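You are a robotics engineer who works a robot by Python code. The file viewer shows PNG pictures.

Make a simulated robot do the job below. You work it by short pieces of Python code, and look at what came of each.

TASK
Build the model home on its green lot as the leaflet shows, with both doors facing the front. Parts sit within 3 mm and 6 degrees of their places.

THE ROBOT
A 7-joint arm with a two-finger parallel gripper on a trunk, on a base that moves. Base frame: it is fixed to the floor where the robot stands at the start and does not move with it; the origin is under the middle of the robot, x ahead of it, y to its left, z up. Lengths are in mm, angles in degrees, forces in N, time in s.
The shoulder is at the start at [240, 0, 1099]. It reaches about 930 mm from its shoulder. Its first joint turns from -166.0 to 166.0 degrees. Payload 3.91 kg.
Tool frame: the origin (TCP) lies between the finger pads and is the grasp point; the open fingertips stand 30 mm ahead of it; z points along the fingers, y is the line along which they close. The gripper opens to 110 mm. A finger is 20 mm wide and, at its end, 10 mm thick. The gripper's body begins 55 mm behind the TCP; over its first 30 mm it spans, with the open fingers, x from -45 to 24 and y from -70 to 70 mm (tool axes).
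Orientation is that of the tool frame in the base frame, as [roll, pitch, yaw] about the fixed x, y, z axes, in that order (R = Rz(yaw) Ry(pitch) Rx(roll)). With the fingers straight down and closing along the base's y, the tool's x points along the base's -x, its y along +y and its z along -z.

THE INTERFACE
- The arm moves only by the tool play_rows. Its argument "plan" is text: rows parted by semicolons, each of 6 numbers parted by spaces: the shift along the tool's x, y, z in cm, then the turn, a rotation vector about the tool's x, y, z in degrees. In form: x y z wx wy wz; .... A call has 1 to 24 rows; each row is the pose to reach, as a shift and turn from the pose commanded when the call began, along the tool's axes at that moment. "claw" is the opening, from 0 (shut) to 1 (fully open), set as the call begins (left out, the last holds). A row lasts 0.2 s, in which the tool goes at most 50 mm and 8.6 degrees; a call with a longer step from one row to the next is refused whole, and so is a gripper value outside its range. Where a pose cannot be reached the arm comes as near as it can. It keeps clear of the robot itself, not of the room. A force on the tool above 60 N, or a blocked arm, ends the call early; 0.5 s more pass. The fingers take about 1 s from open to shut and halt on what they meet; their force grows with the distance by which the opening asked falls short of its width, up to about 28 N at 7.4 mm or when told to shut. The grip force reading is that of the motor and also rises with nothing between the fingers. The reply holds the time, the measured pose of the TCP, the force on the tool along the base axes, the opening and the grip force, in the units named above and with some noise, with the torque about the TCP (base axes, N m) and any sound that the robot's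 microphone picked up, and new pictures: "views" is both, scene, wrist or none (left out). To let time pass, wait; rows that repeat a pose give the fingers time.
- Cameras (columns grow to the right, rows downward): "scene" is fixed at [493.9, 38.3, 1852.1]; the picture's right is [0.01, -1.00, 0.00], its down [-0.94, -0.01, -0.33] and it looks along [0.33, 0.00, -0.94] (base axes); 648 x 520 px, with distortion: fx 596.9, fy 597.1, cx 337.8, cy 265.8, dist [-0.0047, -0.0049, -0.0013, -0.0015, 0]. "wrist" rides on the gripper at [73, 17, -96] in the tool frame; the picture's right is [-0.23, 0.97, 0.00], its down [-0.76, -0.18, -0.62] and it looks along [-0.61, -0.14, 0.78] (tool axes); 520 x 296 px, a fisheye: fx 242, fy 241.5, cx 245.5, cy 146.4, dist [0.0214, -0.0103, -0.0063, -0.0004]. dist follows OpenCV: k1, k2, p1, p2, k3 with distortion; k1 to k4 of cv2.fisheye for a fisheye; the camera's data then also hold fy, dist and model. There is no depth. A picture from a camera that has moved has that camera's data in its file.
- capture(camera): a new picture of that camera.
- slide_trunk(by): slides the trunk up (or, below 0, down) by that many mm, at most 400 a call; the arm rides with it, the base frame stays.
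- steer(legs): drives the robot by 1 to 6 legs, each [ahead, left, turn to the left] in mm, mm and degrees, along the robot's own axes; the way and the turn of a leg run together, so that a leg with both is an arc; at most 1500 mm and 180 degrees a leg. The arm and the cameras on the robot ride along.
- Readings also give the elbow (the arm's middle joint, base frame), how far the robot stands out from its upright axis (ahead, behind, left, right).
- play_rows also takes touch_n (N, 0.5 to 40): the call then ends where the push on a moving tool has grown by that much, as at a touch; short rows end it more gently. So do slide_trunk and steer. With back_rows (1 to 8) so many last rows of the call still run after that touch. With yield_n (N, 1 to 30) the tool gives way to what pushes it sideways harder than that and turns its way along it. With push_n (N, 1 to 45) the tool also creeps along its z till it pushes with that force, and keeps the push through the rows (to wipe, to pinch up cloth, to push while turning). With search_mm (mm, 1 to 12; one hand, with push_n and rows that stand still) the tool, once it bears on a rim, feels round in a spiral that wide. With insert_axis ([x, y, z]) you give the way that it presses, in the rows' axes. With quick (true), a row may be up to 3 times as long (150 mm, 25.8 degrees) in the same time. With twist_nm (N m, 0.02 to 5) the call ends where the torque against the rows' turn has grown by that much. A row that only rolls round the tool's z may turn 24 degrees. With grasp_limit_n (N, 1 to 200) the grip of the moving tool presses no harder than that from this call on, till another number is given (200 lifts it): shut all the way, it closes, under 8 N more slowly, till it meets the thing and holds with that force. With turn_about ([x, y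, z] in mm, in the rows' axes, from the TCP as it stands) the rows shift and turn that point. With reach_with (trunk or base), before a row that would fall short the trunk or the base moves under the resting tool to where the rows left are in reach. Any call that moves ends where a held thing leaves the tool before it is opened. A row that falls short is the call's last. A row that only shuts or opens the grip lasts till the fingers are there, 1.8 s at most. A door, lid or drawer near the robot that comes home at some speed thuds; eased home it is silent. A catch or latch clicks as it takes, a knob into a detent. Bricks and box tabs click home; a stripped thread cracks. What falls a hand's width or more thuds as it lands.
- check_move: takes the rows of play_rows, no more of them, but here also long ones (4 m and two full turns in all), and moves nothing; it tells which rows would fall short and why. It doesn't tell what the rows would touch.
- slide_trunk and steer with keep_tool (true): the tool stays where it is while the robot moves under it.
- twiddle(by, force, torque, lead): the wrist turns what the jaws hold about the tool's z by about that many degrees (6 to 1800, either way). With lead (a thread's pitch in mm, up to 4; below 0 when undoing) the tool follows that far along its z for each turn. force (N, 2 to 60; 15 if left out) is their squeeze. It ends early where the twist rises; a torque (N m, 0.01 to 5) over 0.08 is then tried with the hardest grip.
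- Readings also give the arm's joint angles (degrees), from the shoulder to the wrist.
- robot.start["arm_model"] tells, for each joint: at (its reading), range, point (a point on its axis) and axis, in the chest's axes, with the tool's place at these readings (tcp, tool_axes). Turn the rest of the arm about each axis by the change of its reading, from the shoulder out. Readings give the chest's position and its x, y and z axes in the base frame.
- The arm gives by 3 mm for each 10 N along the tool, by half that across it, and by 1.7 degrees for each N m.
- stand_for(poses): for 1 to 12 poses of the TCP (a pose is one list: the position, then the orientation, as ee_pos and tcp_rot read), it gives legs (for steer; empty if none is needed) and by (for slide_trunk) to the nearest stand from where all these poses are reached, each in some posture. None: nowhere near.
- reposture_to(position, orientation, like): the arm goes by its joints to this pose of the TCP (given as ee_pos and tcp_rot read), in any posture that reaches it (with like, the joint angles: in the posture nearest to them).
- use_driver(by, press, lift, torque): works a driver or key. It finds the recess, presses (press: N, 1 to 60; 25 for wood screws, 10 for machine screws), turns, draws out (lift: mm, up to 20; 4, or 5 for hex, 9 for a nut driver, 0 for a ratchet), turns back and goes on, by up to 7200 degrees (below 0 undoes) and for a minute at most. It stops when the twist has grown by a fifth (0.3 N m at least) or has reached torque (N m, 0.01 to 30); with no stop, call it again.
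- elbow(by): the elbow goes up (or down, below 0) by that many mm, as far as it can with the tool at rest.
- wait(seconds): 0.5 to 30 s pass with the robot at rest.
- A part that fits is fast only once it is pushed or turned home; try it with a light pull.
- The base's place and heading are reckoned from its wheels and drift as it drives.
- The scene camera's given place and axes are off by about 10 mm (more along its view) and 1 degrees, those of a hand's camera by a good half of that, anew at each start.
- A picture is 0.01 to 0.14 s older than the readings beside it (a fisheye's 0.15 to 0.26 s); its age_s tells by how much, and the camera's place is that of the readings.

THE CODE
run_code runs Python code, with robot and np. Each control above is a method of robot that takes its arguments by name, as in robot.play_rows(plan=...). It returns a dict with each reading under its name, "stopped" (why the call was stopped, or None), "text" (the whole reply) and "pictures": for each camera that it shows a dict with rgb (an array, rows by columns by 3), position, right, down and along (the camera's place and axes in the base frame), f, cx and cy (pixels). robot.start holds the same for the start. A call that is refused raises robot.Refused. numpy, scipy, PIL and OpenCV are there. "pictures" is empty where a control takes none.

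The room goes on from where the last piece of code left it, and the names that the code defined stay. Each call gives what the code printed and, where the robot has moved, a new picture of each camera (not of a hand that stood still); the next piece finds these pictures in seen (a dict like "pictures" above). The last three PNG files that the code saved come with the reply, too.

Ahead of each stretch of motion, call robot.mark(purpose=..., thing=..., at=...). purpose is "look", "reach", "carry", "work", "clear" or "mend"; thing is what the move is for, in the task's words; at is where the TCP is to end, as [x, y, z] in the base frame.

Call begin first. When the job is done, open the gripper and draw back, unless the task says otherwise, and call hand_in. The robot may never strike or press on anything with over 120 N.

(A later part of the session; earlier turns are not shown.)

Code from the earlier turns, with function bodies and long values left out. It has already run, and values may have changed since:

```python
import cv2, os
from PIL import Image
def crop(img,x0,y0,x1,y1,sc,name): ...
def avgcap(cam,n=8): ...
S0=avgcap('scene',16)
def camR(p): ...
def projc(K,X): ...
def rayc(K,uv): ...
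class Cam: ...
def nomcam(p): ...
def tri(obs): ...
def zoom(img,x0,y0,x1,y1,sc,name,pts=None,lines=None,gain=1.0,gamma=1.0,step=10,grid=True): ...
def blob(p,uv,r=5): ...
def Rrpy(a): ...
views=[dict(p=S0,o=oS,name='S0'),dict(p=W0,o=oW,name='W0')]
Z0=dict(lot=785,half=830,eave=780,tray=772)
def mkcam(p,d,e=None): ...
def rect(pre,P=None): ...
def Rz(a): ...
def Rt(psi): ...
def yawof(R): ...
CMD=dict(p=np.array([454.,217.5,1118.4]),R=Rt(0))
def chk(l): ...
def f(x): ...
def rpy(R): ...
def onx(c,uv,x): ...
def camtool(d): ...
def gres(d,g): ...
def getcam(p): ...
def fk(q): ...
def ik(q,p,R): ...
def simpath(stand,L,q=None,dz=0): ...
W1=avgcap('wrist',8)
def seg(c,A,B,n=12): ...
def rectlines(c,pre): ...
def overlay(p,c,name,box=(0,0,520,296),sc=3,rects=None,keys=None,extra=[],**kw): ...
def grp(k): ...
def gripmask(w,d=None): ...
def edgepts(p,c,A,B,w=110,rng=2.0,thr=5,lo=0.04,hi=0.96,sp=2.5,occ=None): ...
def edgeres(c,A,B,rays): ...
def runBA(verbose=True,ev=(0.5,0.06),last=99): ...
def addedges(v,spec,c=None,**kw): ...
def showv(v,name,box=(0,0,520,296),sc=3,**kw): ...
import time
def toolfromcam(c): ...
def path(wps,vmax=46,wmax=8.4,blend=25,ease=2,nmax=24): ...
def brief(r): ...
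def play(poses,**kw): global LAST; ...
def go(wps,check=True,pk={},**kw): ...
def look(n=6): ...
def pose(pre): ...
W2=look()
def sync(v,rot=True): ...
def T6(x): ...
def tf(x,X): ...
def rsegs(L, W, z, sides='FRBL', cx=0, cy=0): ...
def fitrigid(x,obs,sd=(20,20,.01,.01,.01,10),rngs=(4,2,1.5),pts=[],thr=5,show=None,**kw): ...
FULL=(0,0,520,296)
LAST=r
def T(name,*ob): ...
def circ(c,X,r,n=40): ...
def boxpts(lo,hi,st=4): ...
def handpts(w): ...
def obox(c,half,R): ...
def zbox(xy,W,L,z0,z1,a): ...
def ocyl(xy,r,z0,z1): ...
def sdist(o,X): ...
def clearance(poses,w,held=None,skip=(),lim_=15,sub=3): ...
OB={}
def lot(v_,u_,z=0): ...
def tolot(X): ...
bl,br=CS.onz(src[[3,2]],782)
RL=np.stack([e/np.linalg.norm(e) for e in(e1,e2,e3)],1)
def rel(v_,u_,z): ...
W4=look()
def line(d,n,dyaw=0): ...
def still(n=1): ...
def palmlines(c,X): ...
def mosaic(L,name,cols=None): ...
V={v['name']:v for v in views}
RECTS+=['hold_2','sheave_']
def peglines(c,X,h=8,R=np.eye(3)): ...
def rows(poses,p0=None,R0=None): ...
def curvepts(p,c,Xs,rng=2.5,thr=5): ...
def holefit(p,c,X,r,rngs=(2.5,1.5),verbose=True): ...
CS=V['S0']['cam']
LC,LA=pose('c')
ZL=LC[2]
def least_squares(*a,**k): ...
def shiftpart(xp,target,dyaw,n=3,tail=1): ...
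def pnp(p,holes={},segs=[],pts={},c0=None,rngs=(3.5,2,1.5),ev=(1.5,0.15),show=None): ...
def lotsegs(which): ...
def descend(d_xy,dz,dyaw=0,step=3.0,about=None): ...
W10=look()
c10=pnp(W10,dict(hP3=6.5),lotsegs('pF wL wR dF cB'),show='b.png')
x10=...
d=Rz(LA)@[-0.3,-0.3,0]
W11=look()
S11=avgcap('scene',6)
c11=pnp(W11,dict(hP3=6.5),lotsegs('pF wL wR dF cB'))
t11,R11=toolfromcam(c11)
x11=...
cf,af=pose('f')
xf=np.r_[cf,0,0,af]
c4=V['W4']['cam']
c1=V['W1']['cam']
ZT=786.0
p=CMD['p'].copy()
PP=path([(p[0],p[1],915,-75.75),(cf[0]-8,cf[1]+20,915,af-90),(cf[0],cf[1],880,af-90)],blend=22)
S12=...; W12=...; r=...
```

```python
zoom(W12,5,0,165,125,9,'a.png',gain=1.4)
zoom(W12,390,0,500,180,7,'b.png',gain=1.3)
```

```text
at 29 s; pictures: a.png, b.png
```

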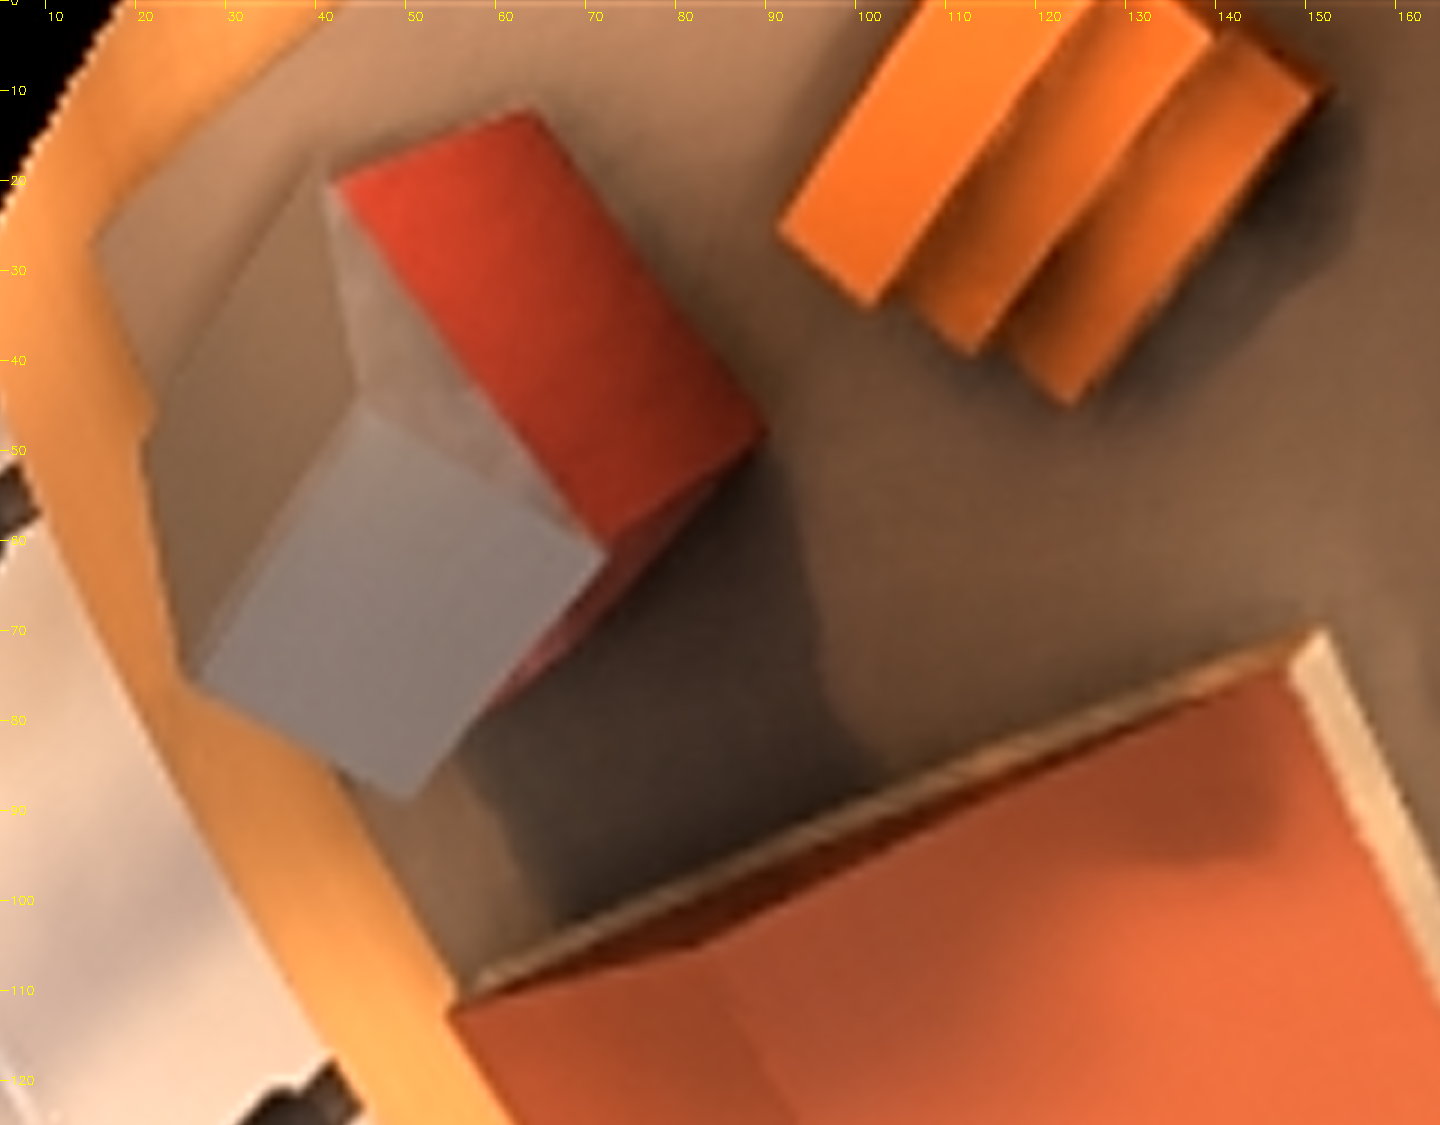

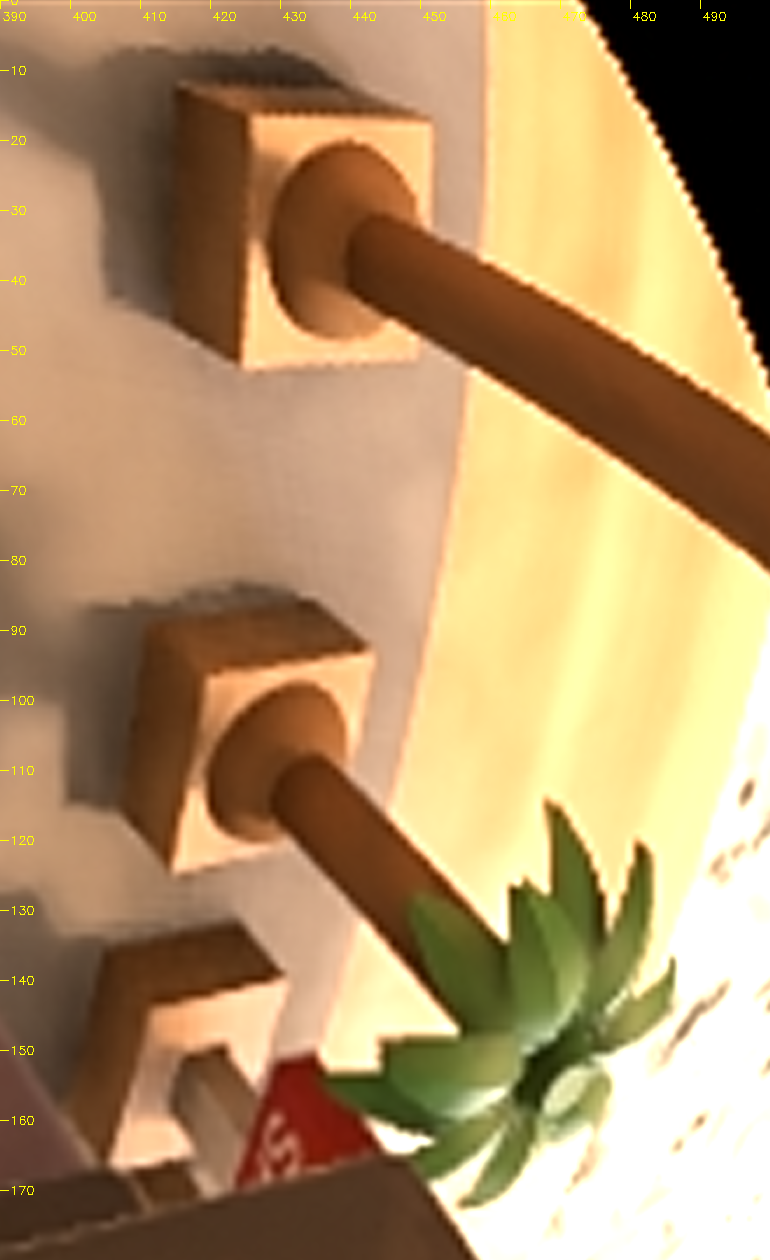

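```python
for vv in views:
    for k in list(vv['o']):
        if k.startswith('hold_3'): vv['o']['k3_'+k[6:]]=vv['o'].pop(k)
        elif k.startswith('hold_'): vv['o']['k_'+k[5:]]=vv['o'].pop(k)
Z0.update(k3=798,k=802);RECTS.remove('hold_2');RECTS.append('k_2')
v=V['W12']=dict(p=W12,name='W12',st=1,ev=(0.8,0.12),o=dict(oBL=(148,74),oFL=(54.3,112.6),ridge_L=(82.5,105.3),sheave_BR=(72.7,61.6),sheave_FR=(50,89),sheave_BL=(40.5,17),stop_a=(91,25.5),
  k_2FL=(425.3,16),k_2FR=(424.5,53),k_2BL=(451.7,17),k_2BR=(450,51),k3_FL=(419.2,96.6),k3_FR=(414.3,125)));views.append(v)
addedges(v,dict(f='FB',o='FB'),c=getcam(W12),rng=2.5)
t=time.time();runBA();print(time.time()-t)
CS=V['S0']['cam'];LC,LA=pose('c');ZL=LC[2]
for q in RECTS: rect(q)
sync(v);cf,af=pose('f')
xf=fitrigid([*cf,0,0,af],[(W12,v['cam'],rsegs(220,56,0,'FB')),(S12,CS,rsegs(219.5,56,0,'FR'))],sd=(3,3,2,.01,.01,2))
```

```text
S0 e [-0. -0. -0.  0. -0.  0.] {} {'pFL-pFR': (0.2, 0.7)}
W0 e [-0.01  0.04 -0.04  0.01  0.02  0.  ] {} {}
W1 e [ 0.19 -0.33 -0.02 -0.01  0.   -0.04] {'sheave_BL': [0.7, 1.6]} {'pFL-pFR': (0.3, 0.6)}
W2 e [-0.24  0.3   0.2   0.04  0.03  0.  ] {} {}
W3 e [ 0.43  0.78 -0.28  0.08 -0.06  0.01] {} {}
W4 e [ 0.42 -2.14  0.27 -0.05  0.24  0.14] {} {}
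W6 e [-1.23 -0.43 -0.16 -0.02 -0.03 -0.  ] {} {}
W8 e [-0.32  0.98 -0.34  0.04 -0.01 -0.17] {} {}
W12 e [0.39 0.82 0.53 0.03 0.19 0.03] {'sheave_BL': [-0.3, 1.3]} {}
ds [ 8.42  7.46 10.39  0.26 -0.18 -0.26] [2.53 2.97 1.9  0.15 0.13 0.11]
dw [-6.79  0.42  6.65 -0.78 -0.04  0.1 ] [0.19 0.55 1.03 0.06 0.07 0.07] grip rms 0.76 st [[-5.46  1.42  0.44]]
cube 835.7(1.3) eave 796.4(1.1) half 836.3(1.1) k 802.1(1.2) k3 802.0(1.3) lot 802.3(1.1) ridge 814.7(1.3) sheave 820.3(1.1) stop 805.3(1.1) tray 783.8(2.0)
3.3815598487854004
c ctr [712.44 265.65 802.25] size 360.3 270.2 ang 15.22 15.22
p ctr [762.83 316.75 802.25] size 220.5 112.5 ang 15.23 15.23
r ctr [964.79 -69.63 836.28] size 219.9 56.4 ang 18.89 18.89
f ctr [885.55 -60.61 836.28] size 220.0 56.2 ang 14.27 14.27
o ctr [ 772.76 -187.82  796.37] size 231.5 124.5 ang 15.44 15.44
cube_ ctr [ 773.96 -187.94  835.7 ] size 29.3 29.5 ang 15.25 15.24
sheave_ ctr [720.34 -24.69 820.26] size 47.4 39.7 ang 31.0 30.98
k_2 ctr [1038.92   -3.57  802.13] size 32.0 31.4 ang 15.27 15.3
vision tool [887.23 -60.51 879.83] -75.23 [-0.0025, 0.0051, -1.0] cmd [885.73 -60.25 880.  ] -75.75
fit [885.56 -60.65 836.59   0.    -0.    14.37] sd [0.07 0.23 0.14 0.01 0.01 0.04] [(0, 48, 0.0), (0, 44, 0.06), (1, 47, 0.07), (1, 11, 0.01)]
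at 29 s; pictures: none, as the robot has not moved
```

```python
OB.pop('front');OB.pop('frontpeg')
PP=path([(xf[0],xf[1],859.8,xf[5]-90)],vmax=10,ease=1)
r=play(PP+PP[-1:])
r=play(still(2),claw=0)
W13=look(4);c13=getcam(W13);t13,R13=toolfromcam(c13)
x13=fitrigid(xf,[(W13,c13,rsegs(220,56,0,'FB'))],sd=(3,3,2,.1,.1,2));print('in hand',R13.T@(x13[:3]-t13))
```

```text
t 30.3 ee [886.1, -61.0, 860.4] [179.8, -0.2, 104.2] F [0.4, 0.5, -1.1] T [0.0, 0.01, 0.0] w 69.6 0.1 q [-51.9, 86.5, 92.9, 114.4, -85.5, -88.8, 28.1] elb [617.9, 180.2, 1077.8] stopped None
    joints allow a turn about the tool's z of [140.0, -200.0]
t 31.6 ee [886.1, -60.8, 860.3] [179.8, -0.2, 104.2] F [0.2, 0.4, -0.5] T [-0.01, 0.03, -0.01] w 55.5 28.1 q [-51.9, 86.5, 92.9, 114.4, -85.4, -88.8, 28.1] elb [612.9, 184.9, 1076.1] stopped None
    mean force [0.0, -0.11, 0.04]
    joints allow a turn about the tool's z of [140.0, -200.0]
cmd [885.56 -60.65 859.8 ] -75.63 ee [886.1, -60.8, 860.3] cam->tool [885.79 -61.91 860.55] -75.8 z [0.0007, 0.0034, -1.0]
fit [885.45 -60.68 837.14   0.01   0.    14.28] sd [0.74 2.91 0.15 0.09 0.1  0.05] [(0, 32, 0.01), (0, 26, 0.01)]
in hand [ 1.2  -0.06 23.41]
at 32 s; pictures: scene, wrist
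```

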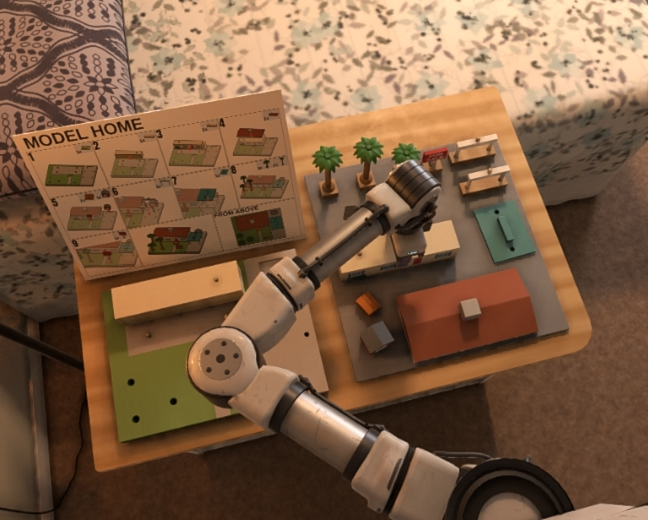

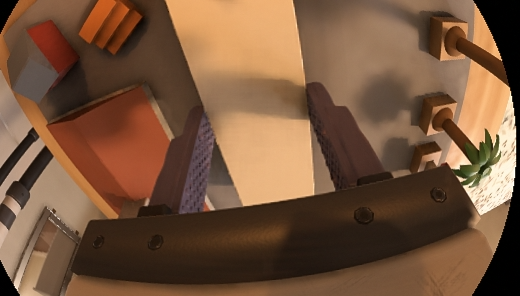

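```python
HALF=boxpts((-28,-110,-50),(28,110,0),6)
off=np.array([0.3,0,23.5]);held=HALF@np.array([[0,1,0],[1,0,0],[0,0,-1.]])+off
psiP=LA-90
tp=lot(34,36,57)-Rt(psiP)@off
robot.mark(purpose='carry',thing='front half of the model home',at=tp.round(1).tolist())
p=CMD['p'].copy()
wps=[(p[0],p[1],925,-75.6),(*lot(22,-190,130),psiP),(*lot(24,36,122),psiP),(*lot(30.5,36,92.5),psiP)]
PP=path(wps,vmax=34,blend=40,ease=3);clearance(PP,56,held,skip=('table',),lim_=30)
r=play(PP+PP[-1:]*2)
W14=look();S14=avgcap('scene',6)
overlay(W14,getcam(W14),'a.png',rects='cp',gain=1.1)
```

```text
18 rows; {('held', 'rear'): (3.7, 17), ('f+', 'rear'): (12.6, 17), ('held', 'lot'): (19.1, 17), ('held', 'rearpeg'): (27.8, 17)}
t 35.7 ee [732.7, 310.8, 895.3] [179.8, 0.0, 104.8] F [-0.5, 0.4, -1.7] T [0.03, 0.02, -0.02] w 55.5 27.6 q [-90.4, 87.2, 87.5, 96.9, -87.5, -92.6, 83.8] elb [384.2, 221.8, 1085.4] stopped None
    mean force [-0.39, -0.37, -2.07]
    joints allow a turn about the tool's z of [80.0, -260.0]
cmd [732.42 308.39 894.75] -74.78 ee [732.7, 310.8, 895.3] cam->tool [734.54 309.33 895.17] -75.19 z [0.0033, 0.0006, -1.0]
at 36 s; pictures: scene, wrist, a.png
```

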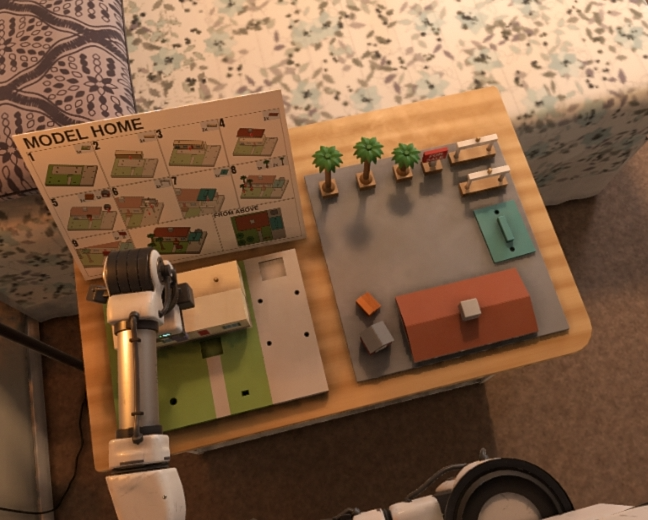

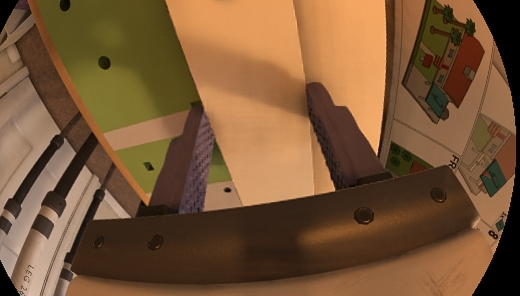

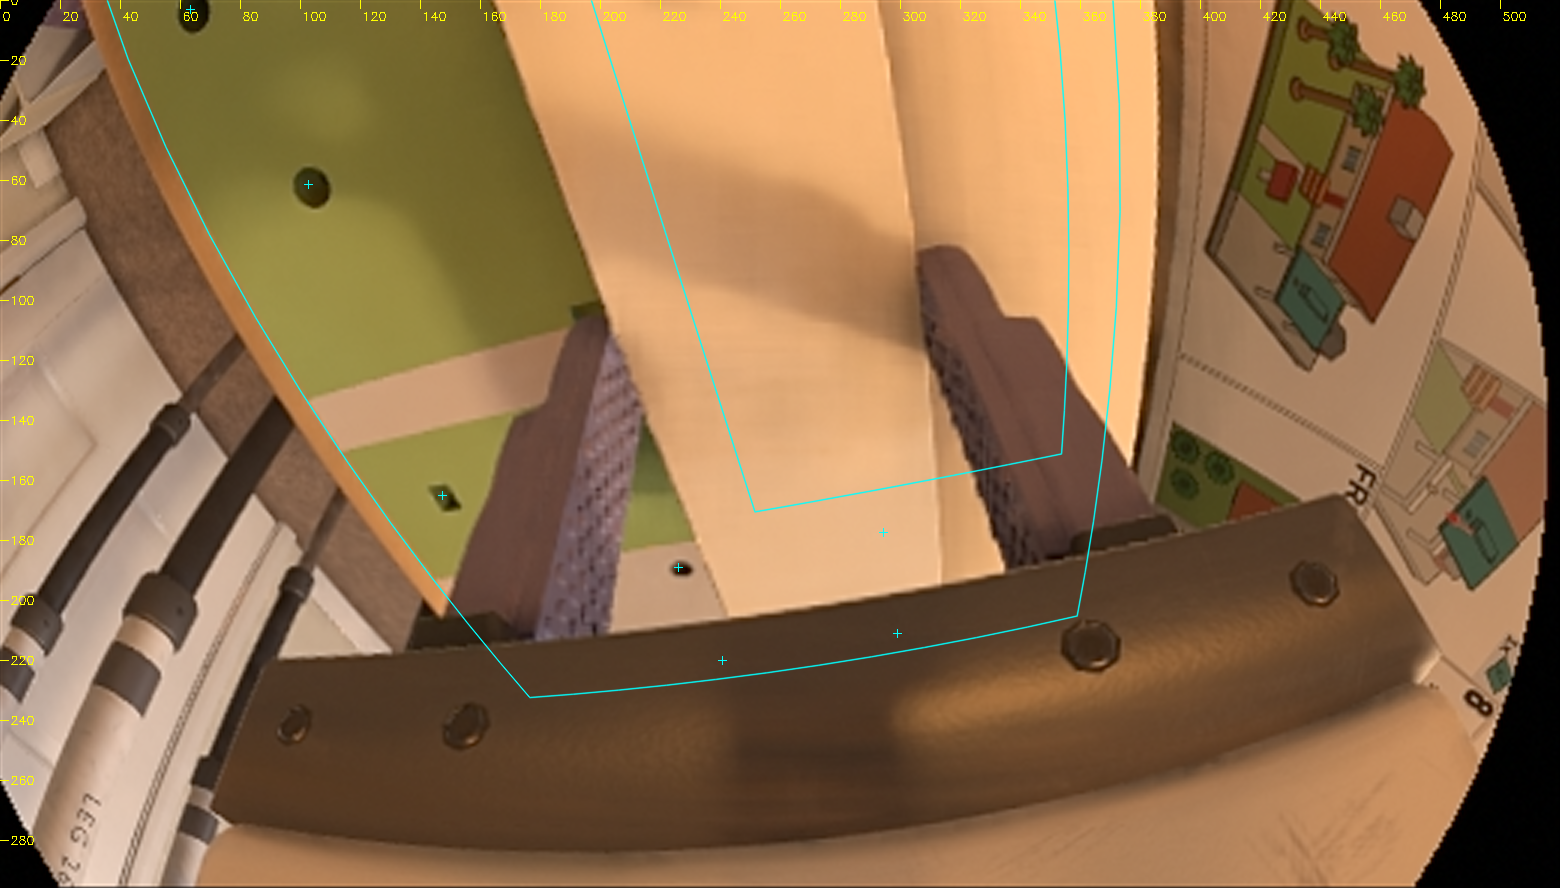

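```python
c14=pnp(W14,dict(hP3=6.5,hC3=4.5),lotsegs('cF wL wR'));sync(dict(cam=c14));t14,R14=toolfromcam(c14)
x14=fitrigid(np.r_[t14+R14@off,0,0,LA],[(S14,CS,[((-28,-10,0),(-28,-110,0)),((28,110,0),(-28,110,0)),((28,-110,-50),(-28,-110,-50))]),(W14,c14,rsegs(220,56,0,'FB'))],sd=(3,3,1,.5,.5,3),rngs=(3,2,1.5),show={0:('a.png',(90,240,290,370),7),1:('b.png',FULL,3)})
print('half in lot',tolot(x14[:3]),x14[5]-LA,'in hand',R14.T@(x14[:3]-t14),'bottom',tolot(tf(x14,[(0,70,-50),(0,-70,-50)])))
xrr=fitrigid(np.r_[lot(90,36,50),0,0,LA],[(S12,CS,rsegs(220,56,0,'FLB'))],sd=(3,3,.1,.01,.01,3));print('rear',tolot(xrr[:3]),xrr[5]-LA)
```

```text
pnp e [-1.11  1.07 -0.26 -0.01 -0.02 -0.05] [[0.1, 0.2], [0.0, 0.2]] [(45, -0.09), (34, 0.37), (23, 0.01)]
vision tool [733.39 310.38 894.92] -75.24 [0.0036, 0.0004, -1.0] cmd [732.42 308.39 894.75] -74.78
fit [733.62 309.52 871.18   0.01   0.06  14.86] sd [0.08 0.2  0.17 0.16 0.44 0.05] [(0, 24, -0.02), (0, 10, 0.13), (0, 12, -0.14), (1, 32, -0.0), (1, 26, -0.03)]
half in lot [31.95 36.78 68.92] -0.351756252408979 in hand [-0.88 -0.09 23.75] bottom [[ 32.33 106.78  18.93]
 [ 31.47 -33.21  18.92]]
fit [789.45 324.62 852.26   0.    -0.    15.21] sd [0.1  0.23 0.1  0.01 0.01 0.08] [(0, 52, 0.09), (0, 12, 0.02), (0, 51, 0.12)]
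rear [89.79 36.69 50.01] -0.003577596137613881
at 36 s; pictures: a.png, b.png
```

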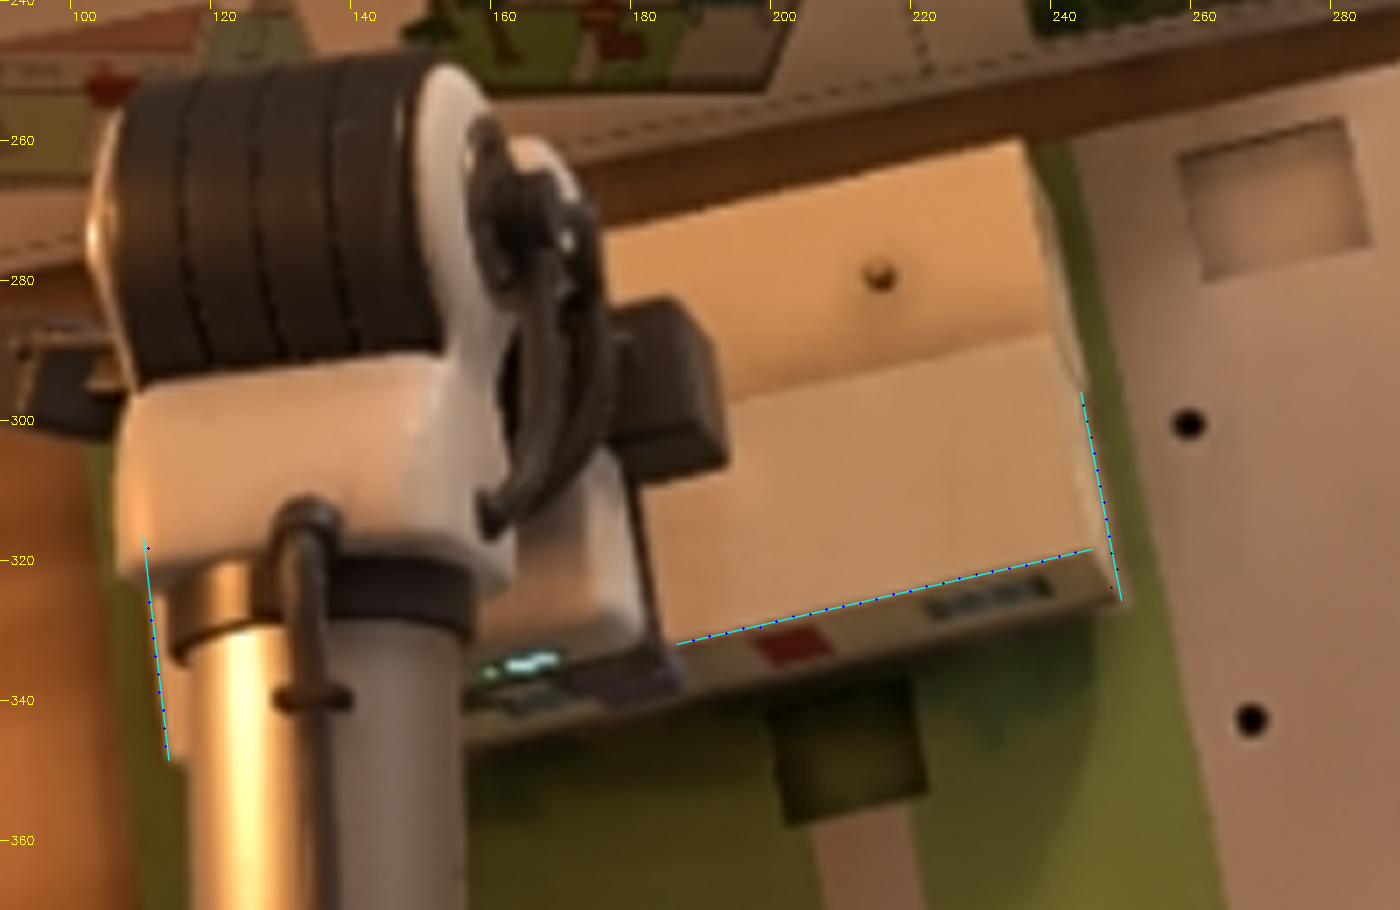

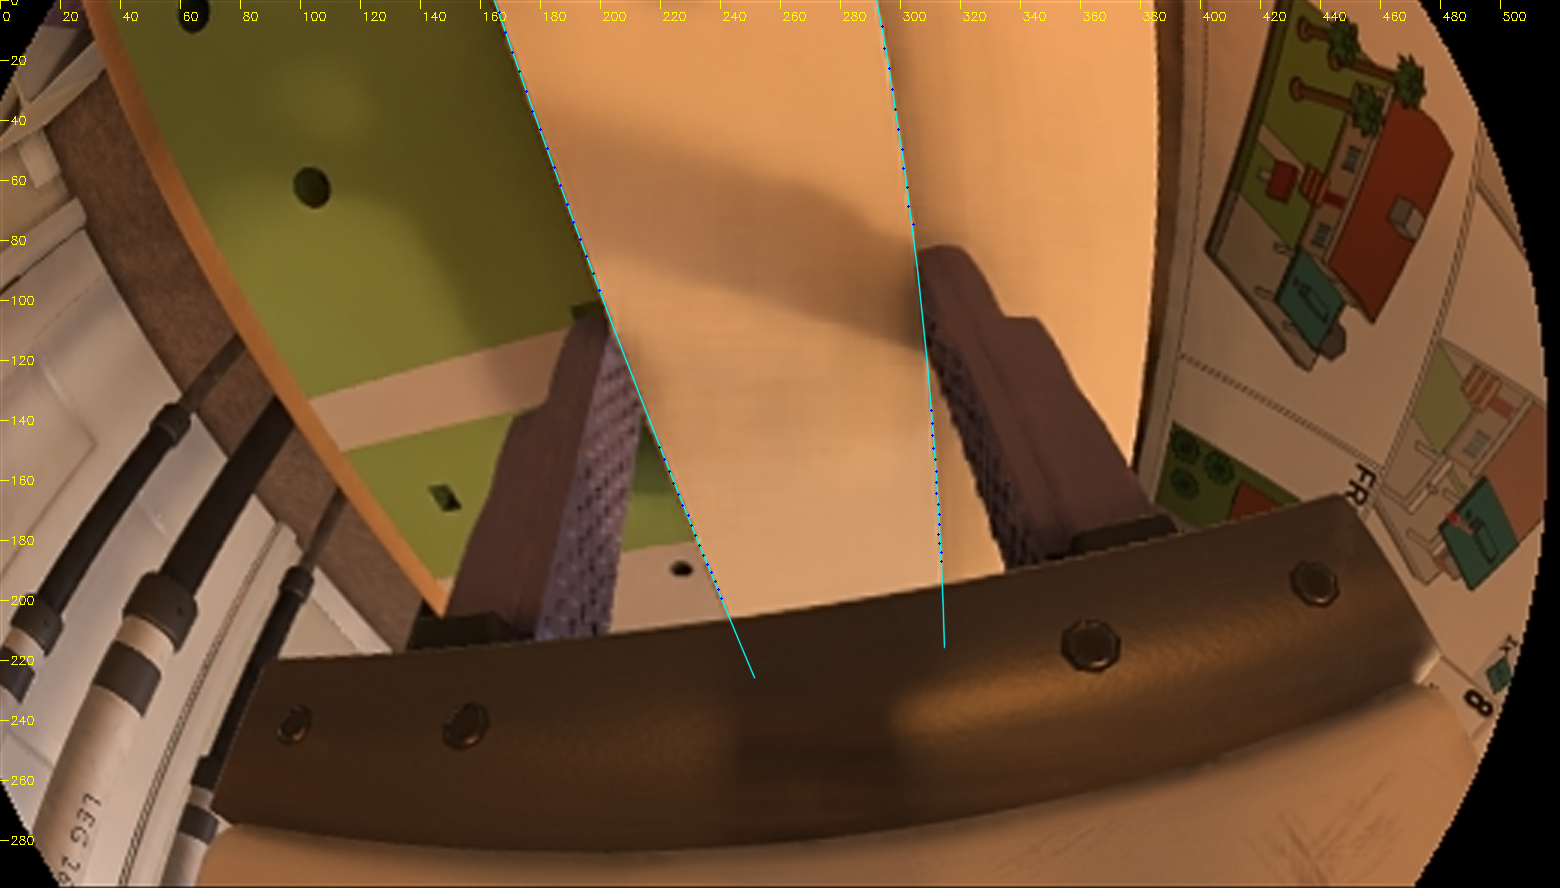

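```python
d=Rz(LA)@[1.7,-0.6,0]
PP=descend(d,12.4,0.3,step=1.6)
r=play(PP+PP[-1:],touch_n=9)
W15=look();S15=avgcap('scene',6)
c15=pnp(W15,dict(hP3=6.5,hC3=4.5),lotsegs('cF wL wR'));t15,R15=toolfromcam(c15);print(t15)
x15=fitrigid(np.r_[t15+R15@off,0,0,LA],[(S15,CS,[((-28,-10,0),(-28,-110,0)),((28,110,0),(-28,110,0)),((28,-110,-50),(-28,-110,-50))]),(W15,c15,rsegs(220,56,0,'FB'))],sd=(3,3,1,.5,.5,3),rngs=(3,2,1.5))
print('half in lot',tolot(x15[:3]),x15[5]-LA,'in hand',R15.T@(x15[:3]-t15),'bottom',tolot(tf(x15,[(0,70,-50),(0,-70,-50)])))
```

```text
t 37.9 ee [733.8, 307.7, 884.3] [179.6, 0.0, 105.3] F [-0.4, 0.6, -0.7] T [0.06, 0.0, 0.01] w 55.5 28.0 q [-90.2, 86.2, 88.2, 96.9, -86.4, -91.9, 83.1] elb [381.9, 220.2, 1076.3] stopped None
    joints allow a turn about the tool's z of [80.0, -260.0]
cmd [735.19 310.25 882.52] -74.94 ee [733.8, 307.7, 884.3] cam->tool [735.27 307.44 883.91] -74.66 z [0.0036, 0.0014, -1.0]
pnp e [ 0.21  1.89 -0.31  0.02 -0.02  0.01] [[0.1, 0.1], [0.1, 0.1]] [(44, -0.12), (37, 0.37), (25, 0.01)]
[735.52 309.37 883.57]
fit [735.7  308.51 859.82   0.13  -0.32  15.41] sd [0.08 0.19 0.17 0.17 0.44 0.05] [(0, 24, 0.09), (0, 11, 0.03), (0, 12, -0.06), (1, 32, -0.01), (1, 26, 0.08)]
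half in lot [33.7  35.25 57.56] 0.19401005548264294 in hand [-0.89 -0.16 23.75] bottom [[ 33.73 105.37   7.73]
 [ 34.21 -34.63   7.4 ]]
at 38 s; pictures: scene, wrist
```

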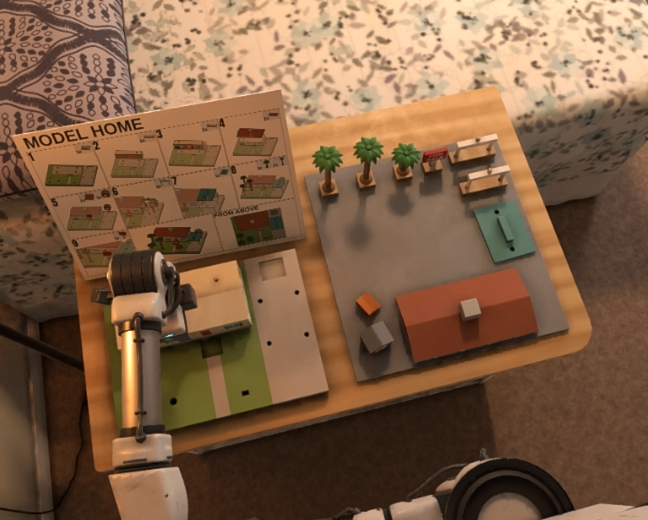

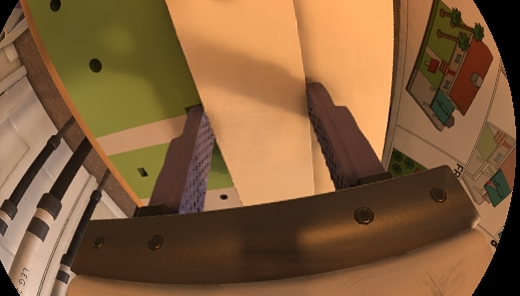

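```python
robot.mark(purpose='clear',thing='front half of the model home',at=(CMD['p']+[0,0,30]).round(1).tolist())
r=play(still(4),claw=62/110)
W16=look();S16=avgcap('scene',6)
c16=pnp(W16,dict(hP3=6.5,hC3=4.5),lotsegs('cF wL wR'));t16,R16=toolfromcam(c16);print(t16)
x16=fitrigid(np.r_[lot(34,36,50),0,0,LA],[(S16,CS,[((-28,-10,0),(-28,-110,0)),((28,110,0),(-28,110,0)),((28,-110,-50),(-28,-110,-50))]),(W16,c16,rsegs(220,56,0,'F'))],sd=(3,3,4,.5,.1,3),rngs=(3,2,1.5),show={0:('a.png',(90,240,290,370),7),1:('b.png',FULL,3)})
print('half in lot',tolot(x16[:3]),x16[5]-LA)
```

```text
t 39.3 ee [733.9, 307.6, 884.4] [-180.0, 0.0, 105.2] F [-1.1, -0.1, 3.0] T [0.0, -0.11, -0.03] w 62.4 0.0 q [-89.9, 86.3, 88.3, 96.7, -86.4, -92.2, 83.1] elb [383.9, 220.4, 1076.1] stopped None
    mean force [-0.94, 0.08, 1.88]
    joints allow a turn about the tool's z of [80.0, -260.0]
cmd [735.19 310.25 882.52] -74.94 ee [733.9, 307.6, 884.4] cam->tool [734.48 307.5  885.64] -74.74 z [-0.0014, 0.002, -1.0]
pnp e [ 0.99  1.54 -1.85  0.03 -0.08 -0.01] [[0.2, 0.1], [0.1, 0.1]] [(43, -0.11), (34, 0.43), (23, 0.01)]
[735.58 309.07 883.78]
fit [735.44 308.75 852.04   0.1   -0.    15.33] sd [0.22 0.32 0.47 0.36 0.1  0.12] [(0, 23, 0.02), (0, 11, 0.08), (0, 11, -0.08), (1, 44, -0.01)]
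half in lot [33.51 35.56 49.79] 0.11320769684571808
at 39 s; pictures: scene, wrist, a.png, b.png
```

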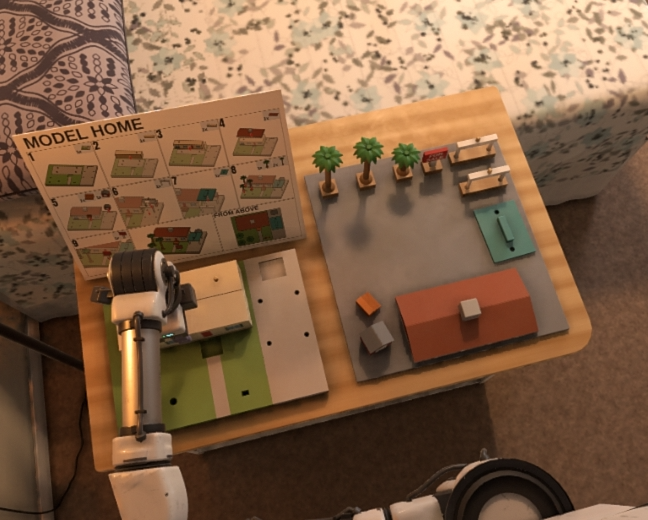

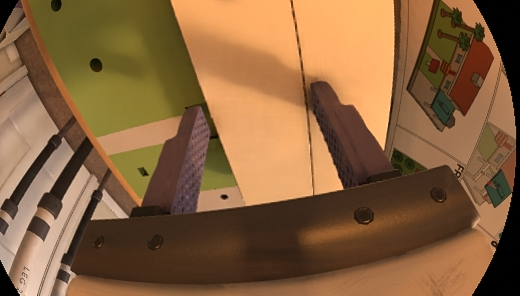

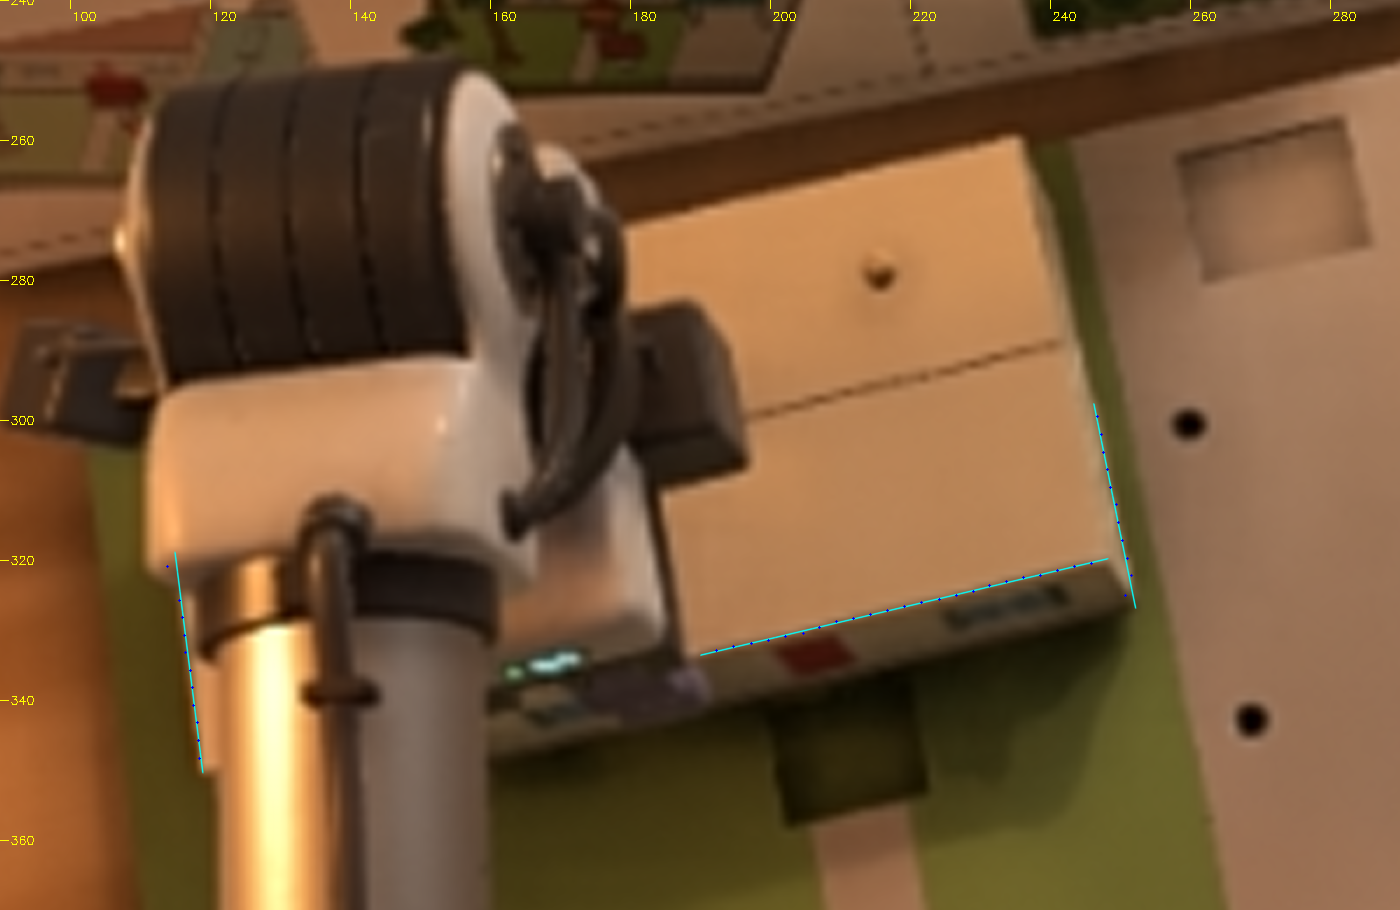

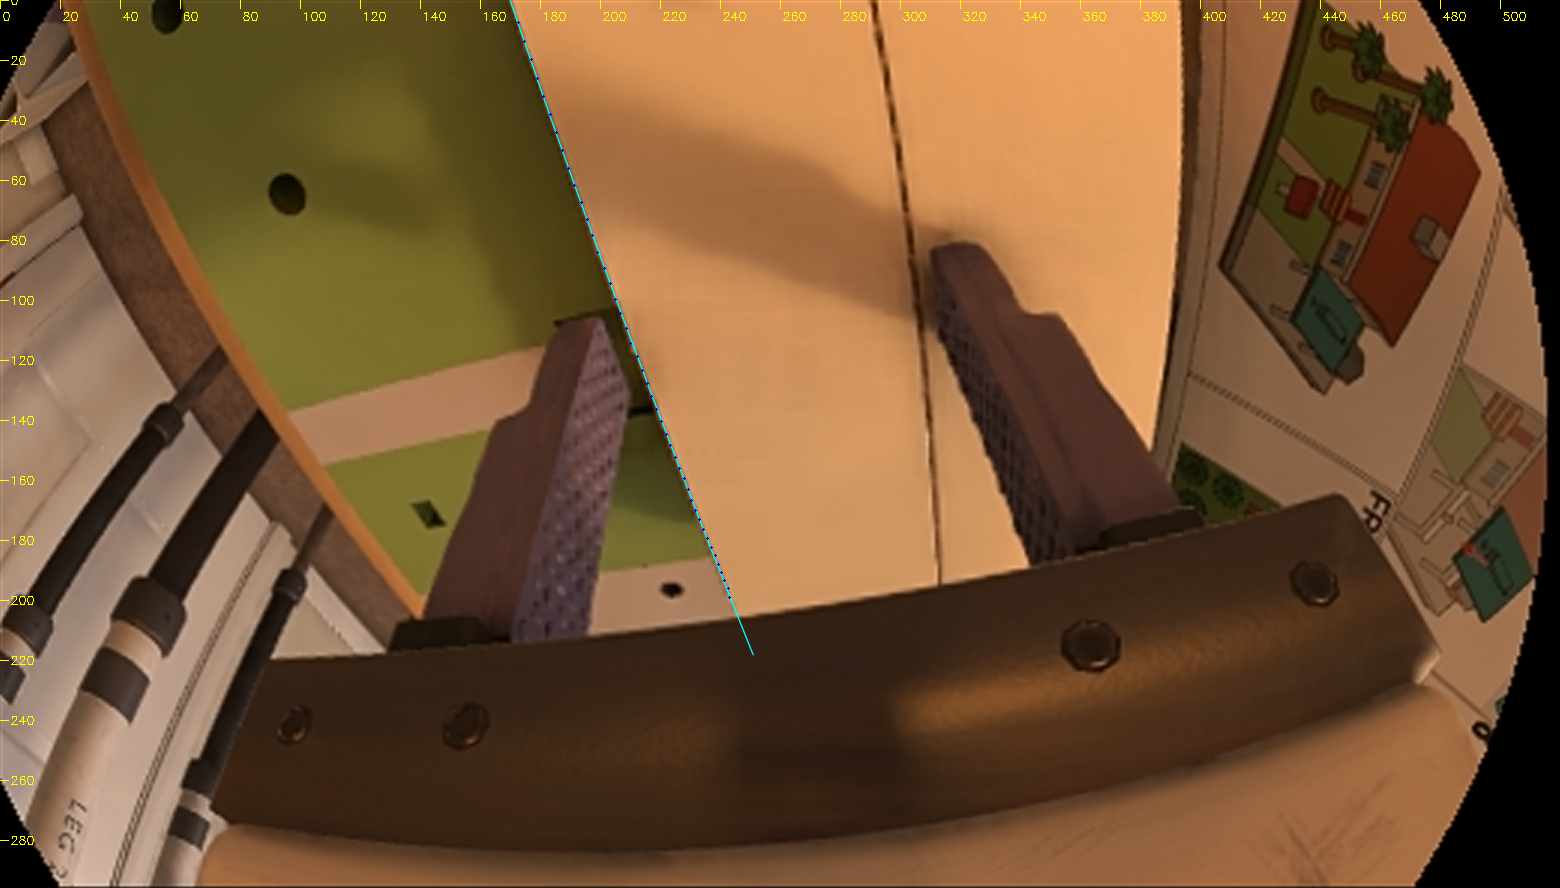

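```python
def leafview(p,c,u0,u1,w0,w1,sc=8):
    uu,ww=np.meshgrid(np.arange(u0,u1,1/sc),np.arange(w1,w0,-1/sc));X=bl+uu[...,None]*RL[:,0]+ww[...,None]*RL[:,1]
    U=c.proj(X.reshape(-1,3)).reshape(*uu.shape,2).astype(np.float32);return np.clip(cv2.remap(p['f32'],U[...,0],U[...,1],cv2.INTER_CUBIC)*[1.6,2.1,2.8],0,255).astype(np.uint8)
Image.fromarray(leafview(W10,c10,100,300,0,140,7)).save('a.png')
mosaic([(W1,78,100,112,135,16,dict(gain=1.5)),(S0,450,290,485,325,16,dict(gain=1.5)),(W2,425,0,460,35,16,dict(gain=1.3))],'b.png')
```

```text
at 39 s; pictures: a.png, b.png
```

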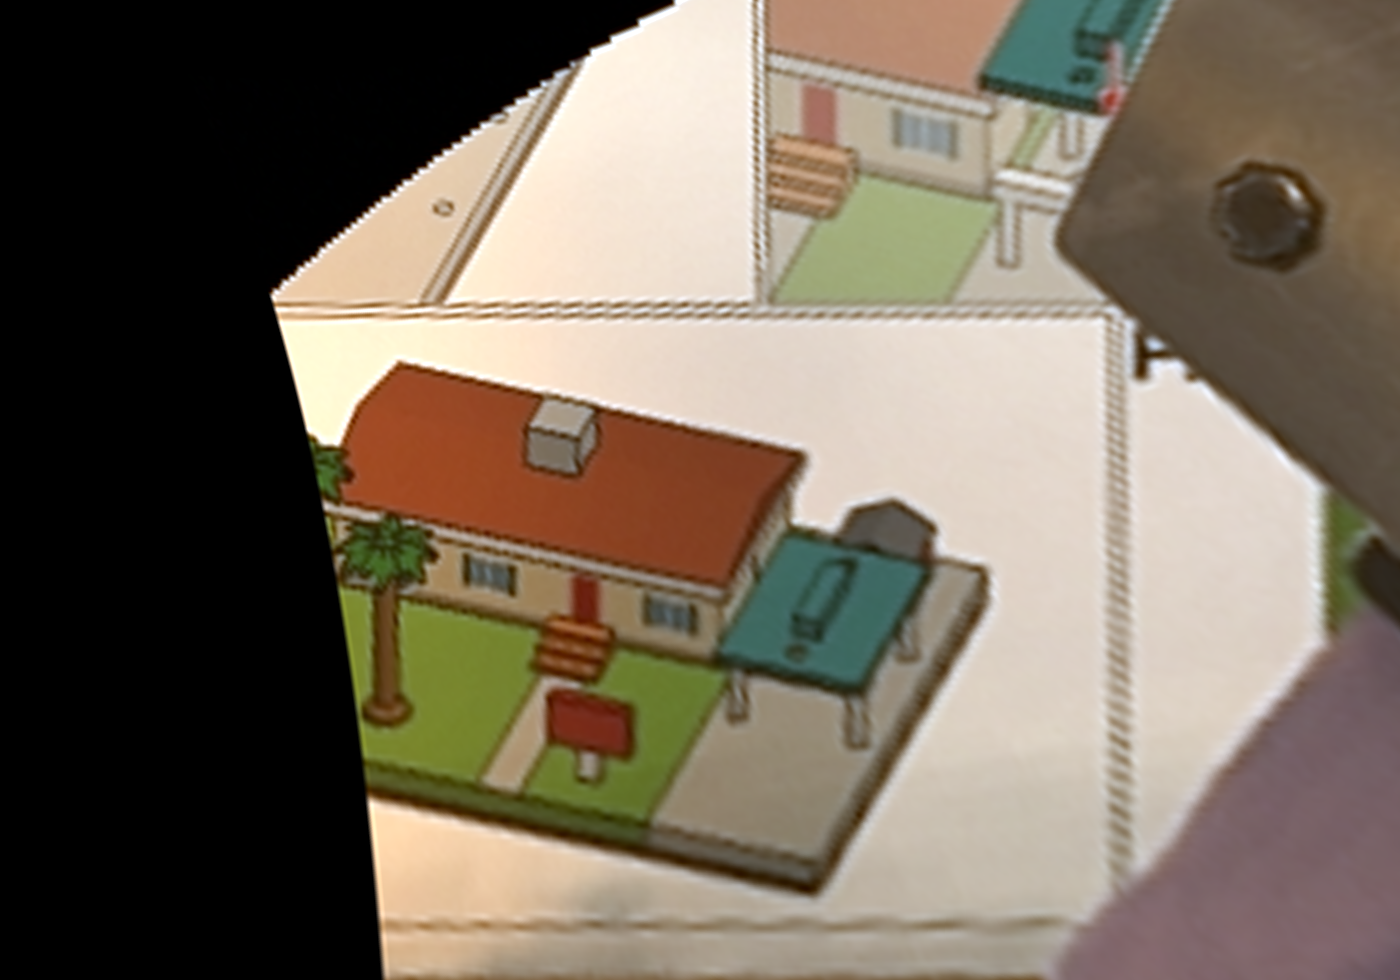

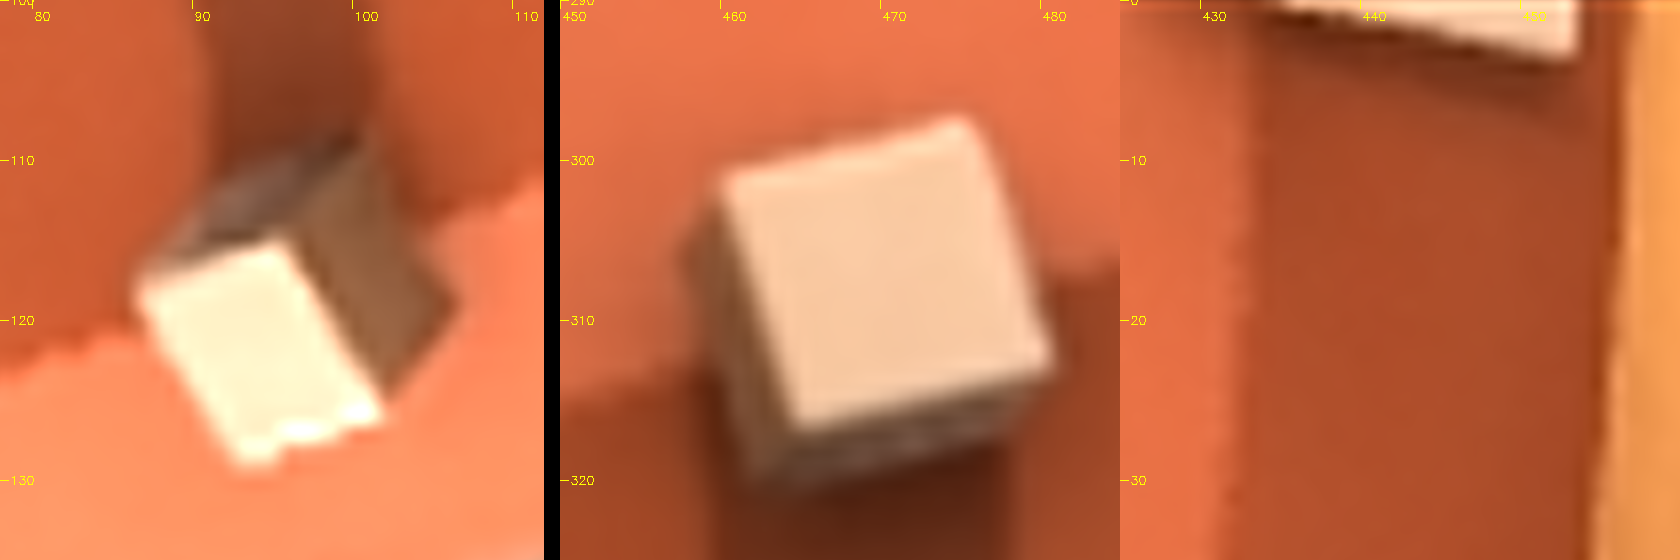

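```python
OB['front']=zbox(lot(34,36),56,220,ZL,ZL+50,LA);OB['frontpeg']=ocyl(lot(34,106),4,ZL+50,ZL+58)
cc,ac=pose('cube_');co,ao=pose('o');cc[:2]=(cc[:2]+co[:2])/2
robot.mark(purpose='reach',thing='roof of the model home',at=[float(cc[0]),float(cc[1]),850.])
p=CMD['p'].copy()
PP=path([(p[0],p[1],925,-74.9),(cc[0],cc[1]+10,920,ao-90),(cc[0],cc[1],882,ao-90)],blend=25);clearance(PP,50,skip=('table',),lim_=20)
r=play(PP+PP[-1:]*2,claw=44/110)
W17=look();S17=avgcap('scene',6)
overlay(W17,getcam(W17),'a.png',rects=['o','cube_'],gain=1.1)
```

```text
15 rows; {('f+', 'rear'): (5.2, 0), ('f+', 'front'): (5.0, 0), ('f-', 'front'): (5.0, 0), ('f+', 'cube'): (19.9, 14), ('f-', 'cube'): (19.5, 14)}
t 42.8 ee [774.5, -189.1, 882.1] [-179.9, 0.1, 105.9] F [0.1, -0.2, -0.5] T [-0.01, 0.02, -0.01] w 44.8 0.1 q [-43.8, 89.5, 92.0, 135.6, -88.3, -88.8, -2.7] elb [659.8, 154.4, 1093.7] stopped None
    mean force [0.21, -0.23, -0.36]
    joints allow a turn about the tool's z of [170.0, -170.0]
cmd [ 773.36 -187.88  882.  ] -74.56 ee [774.5, -189.1, 882.1] cam->tool [ 777.25 -190.08  881.68] -74.12 z [-0.0028, -0.0011, -1.0]
at 43 s; pictures: scene, wrist, a.png
```

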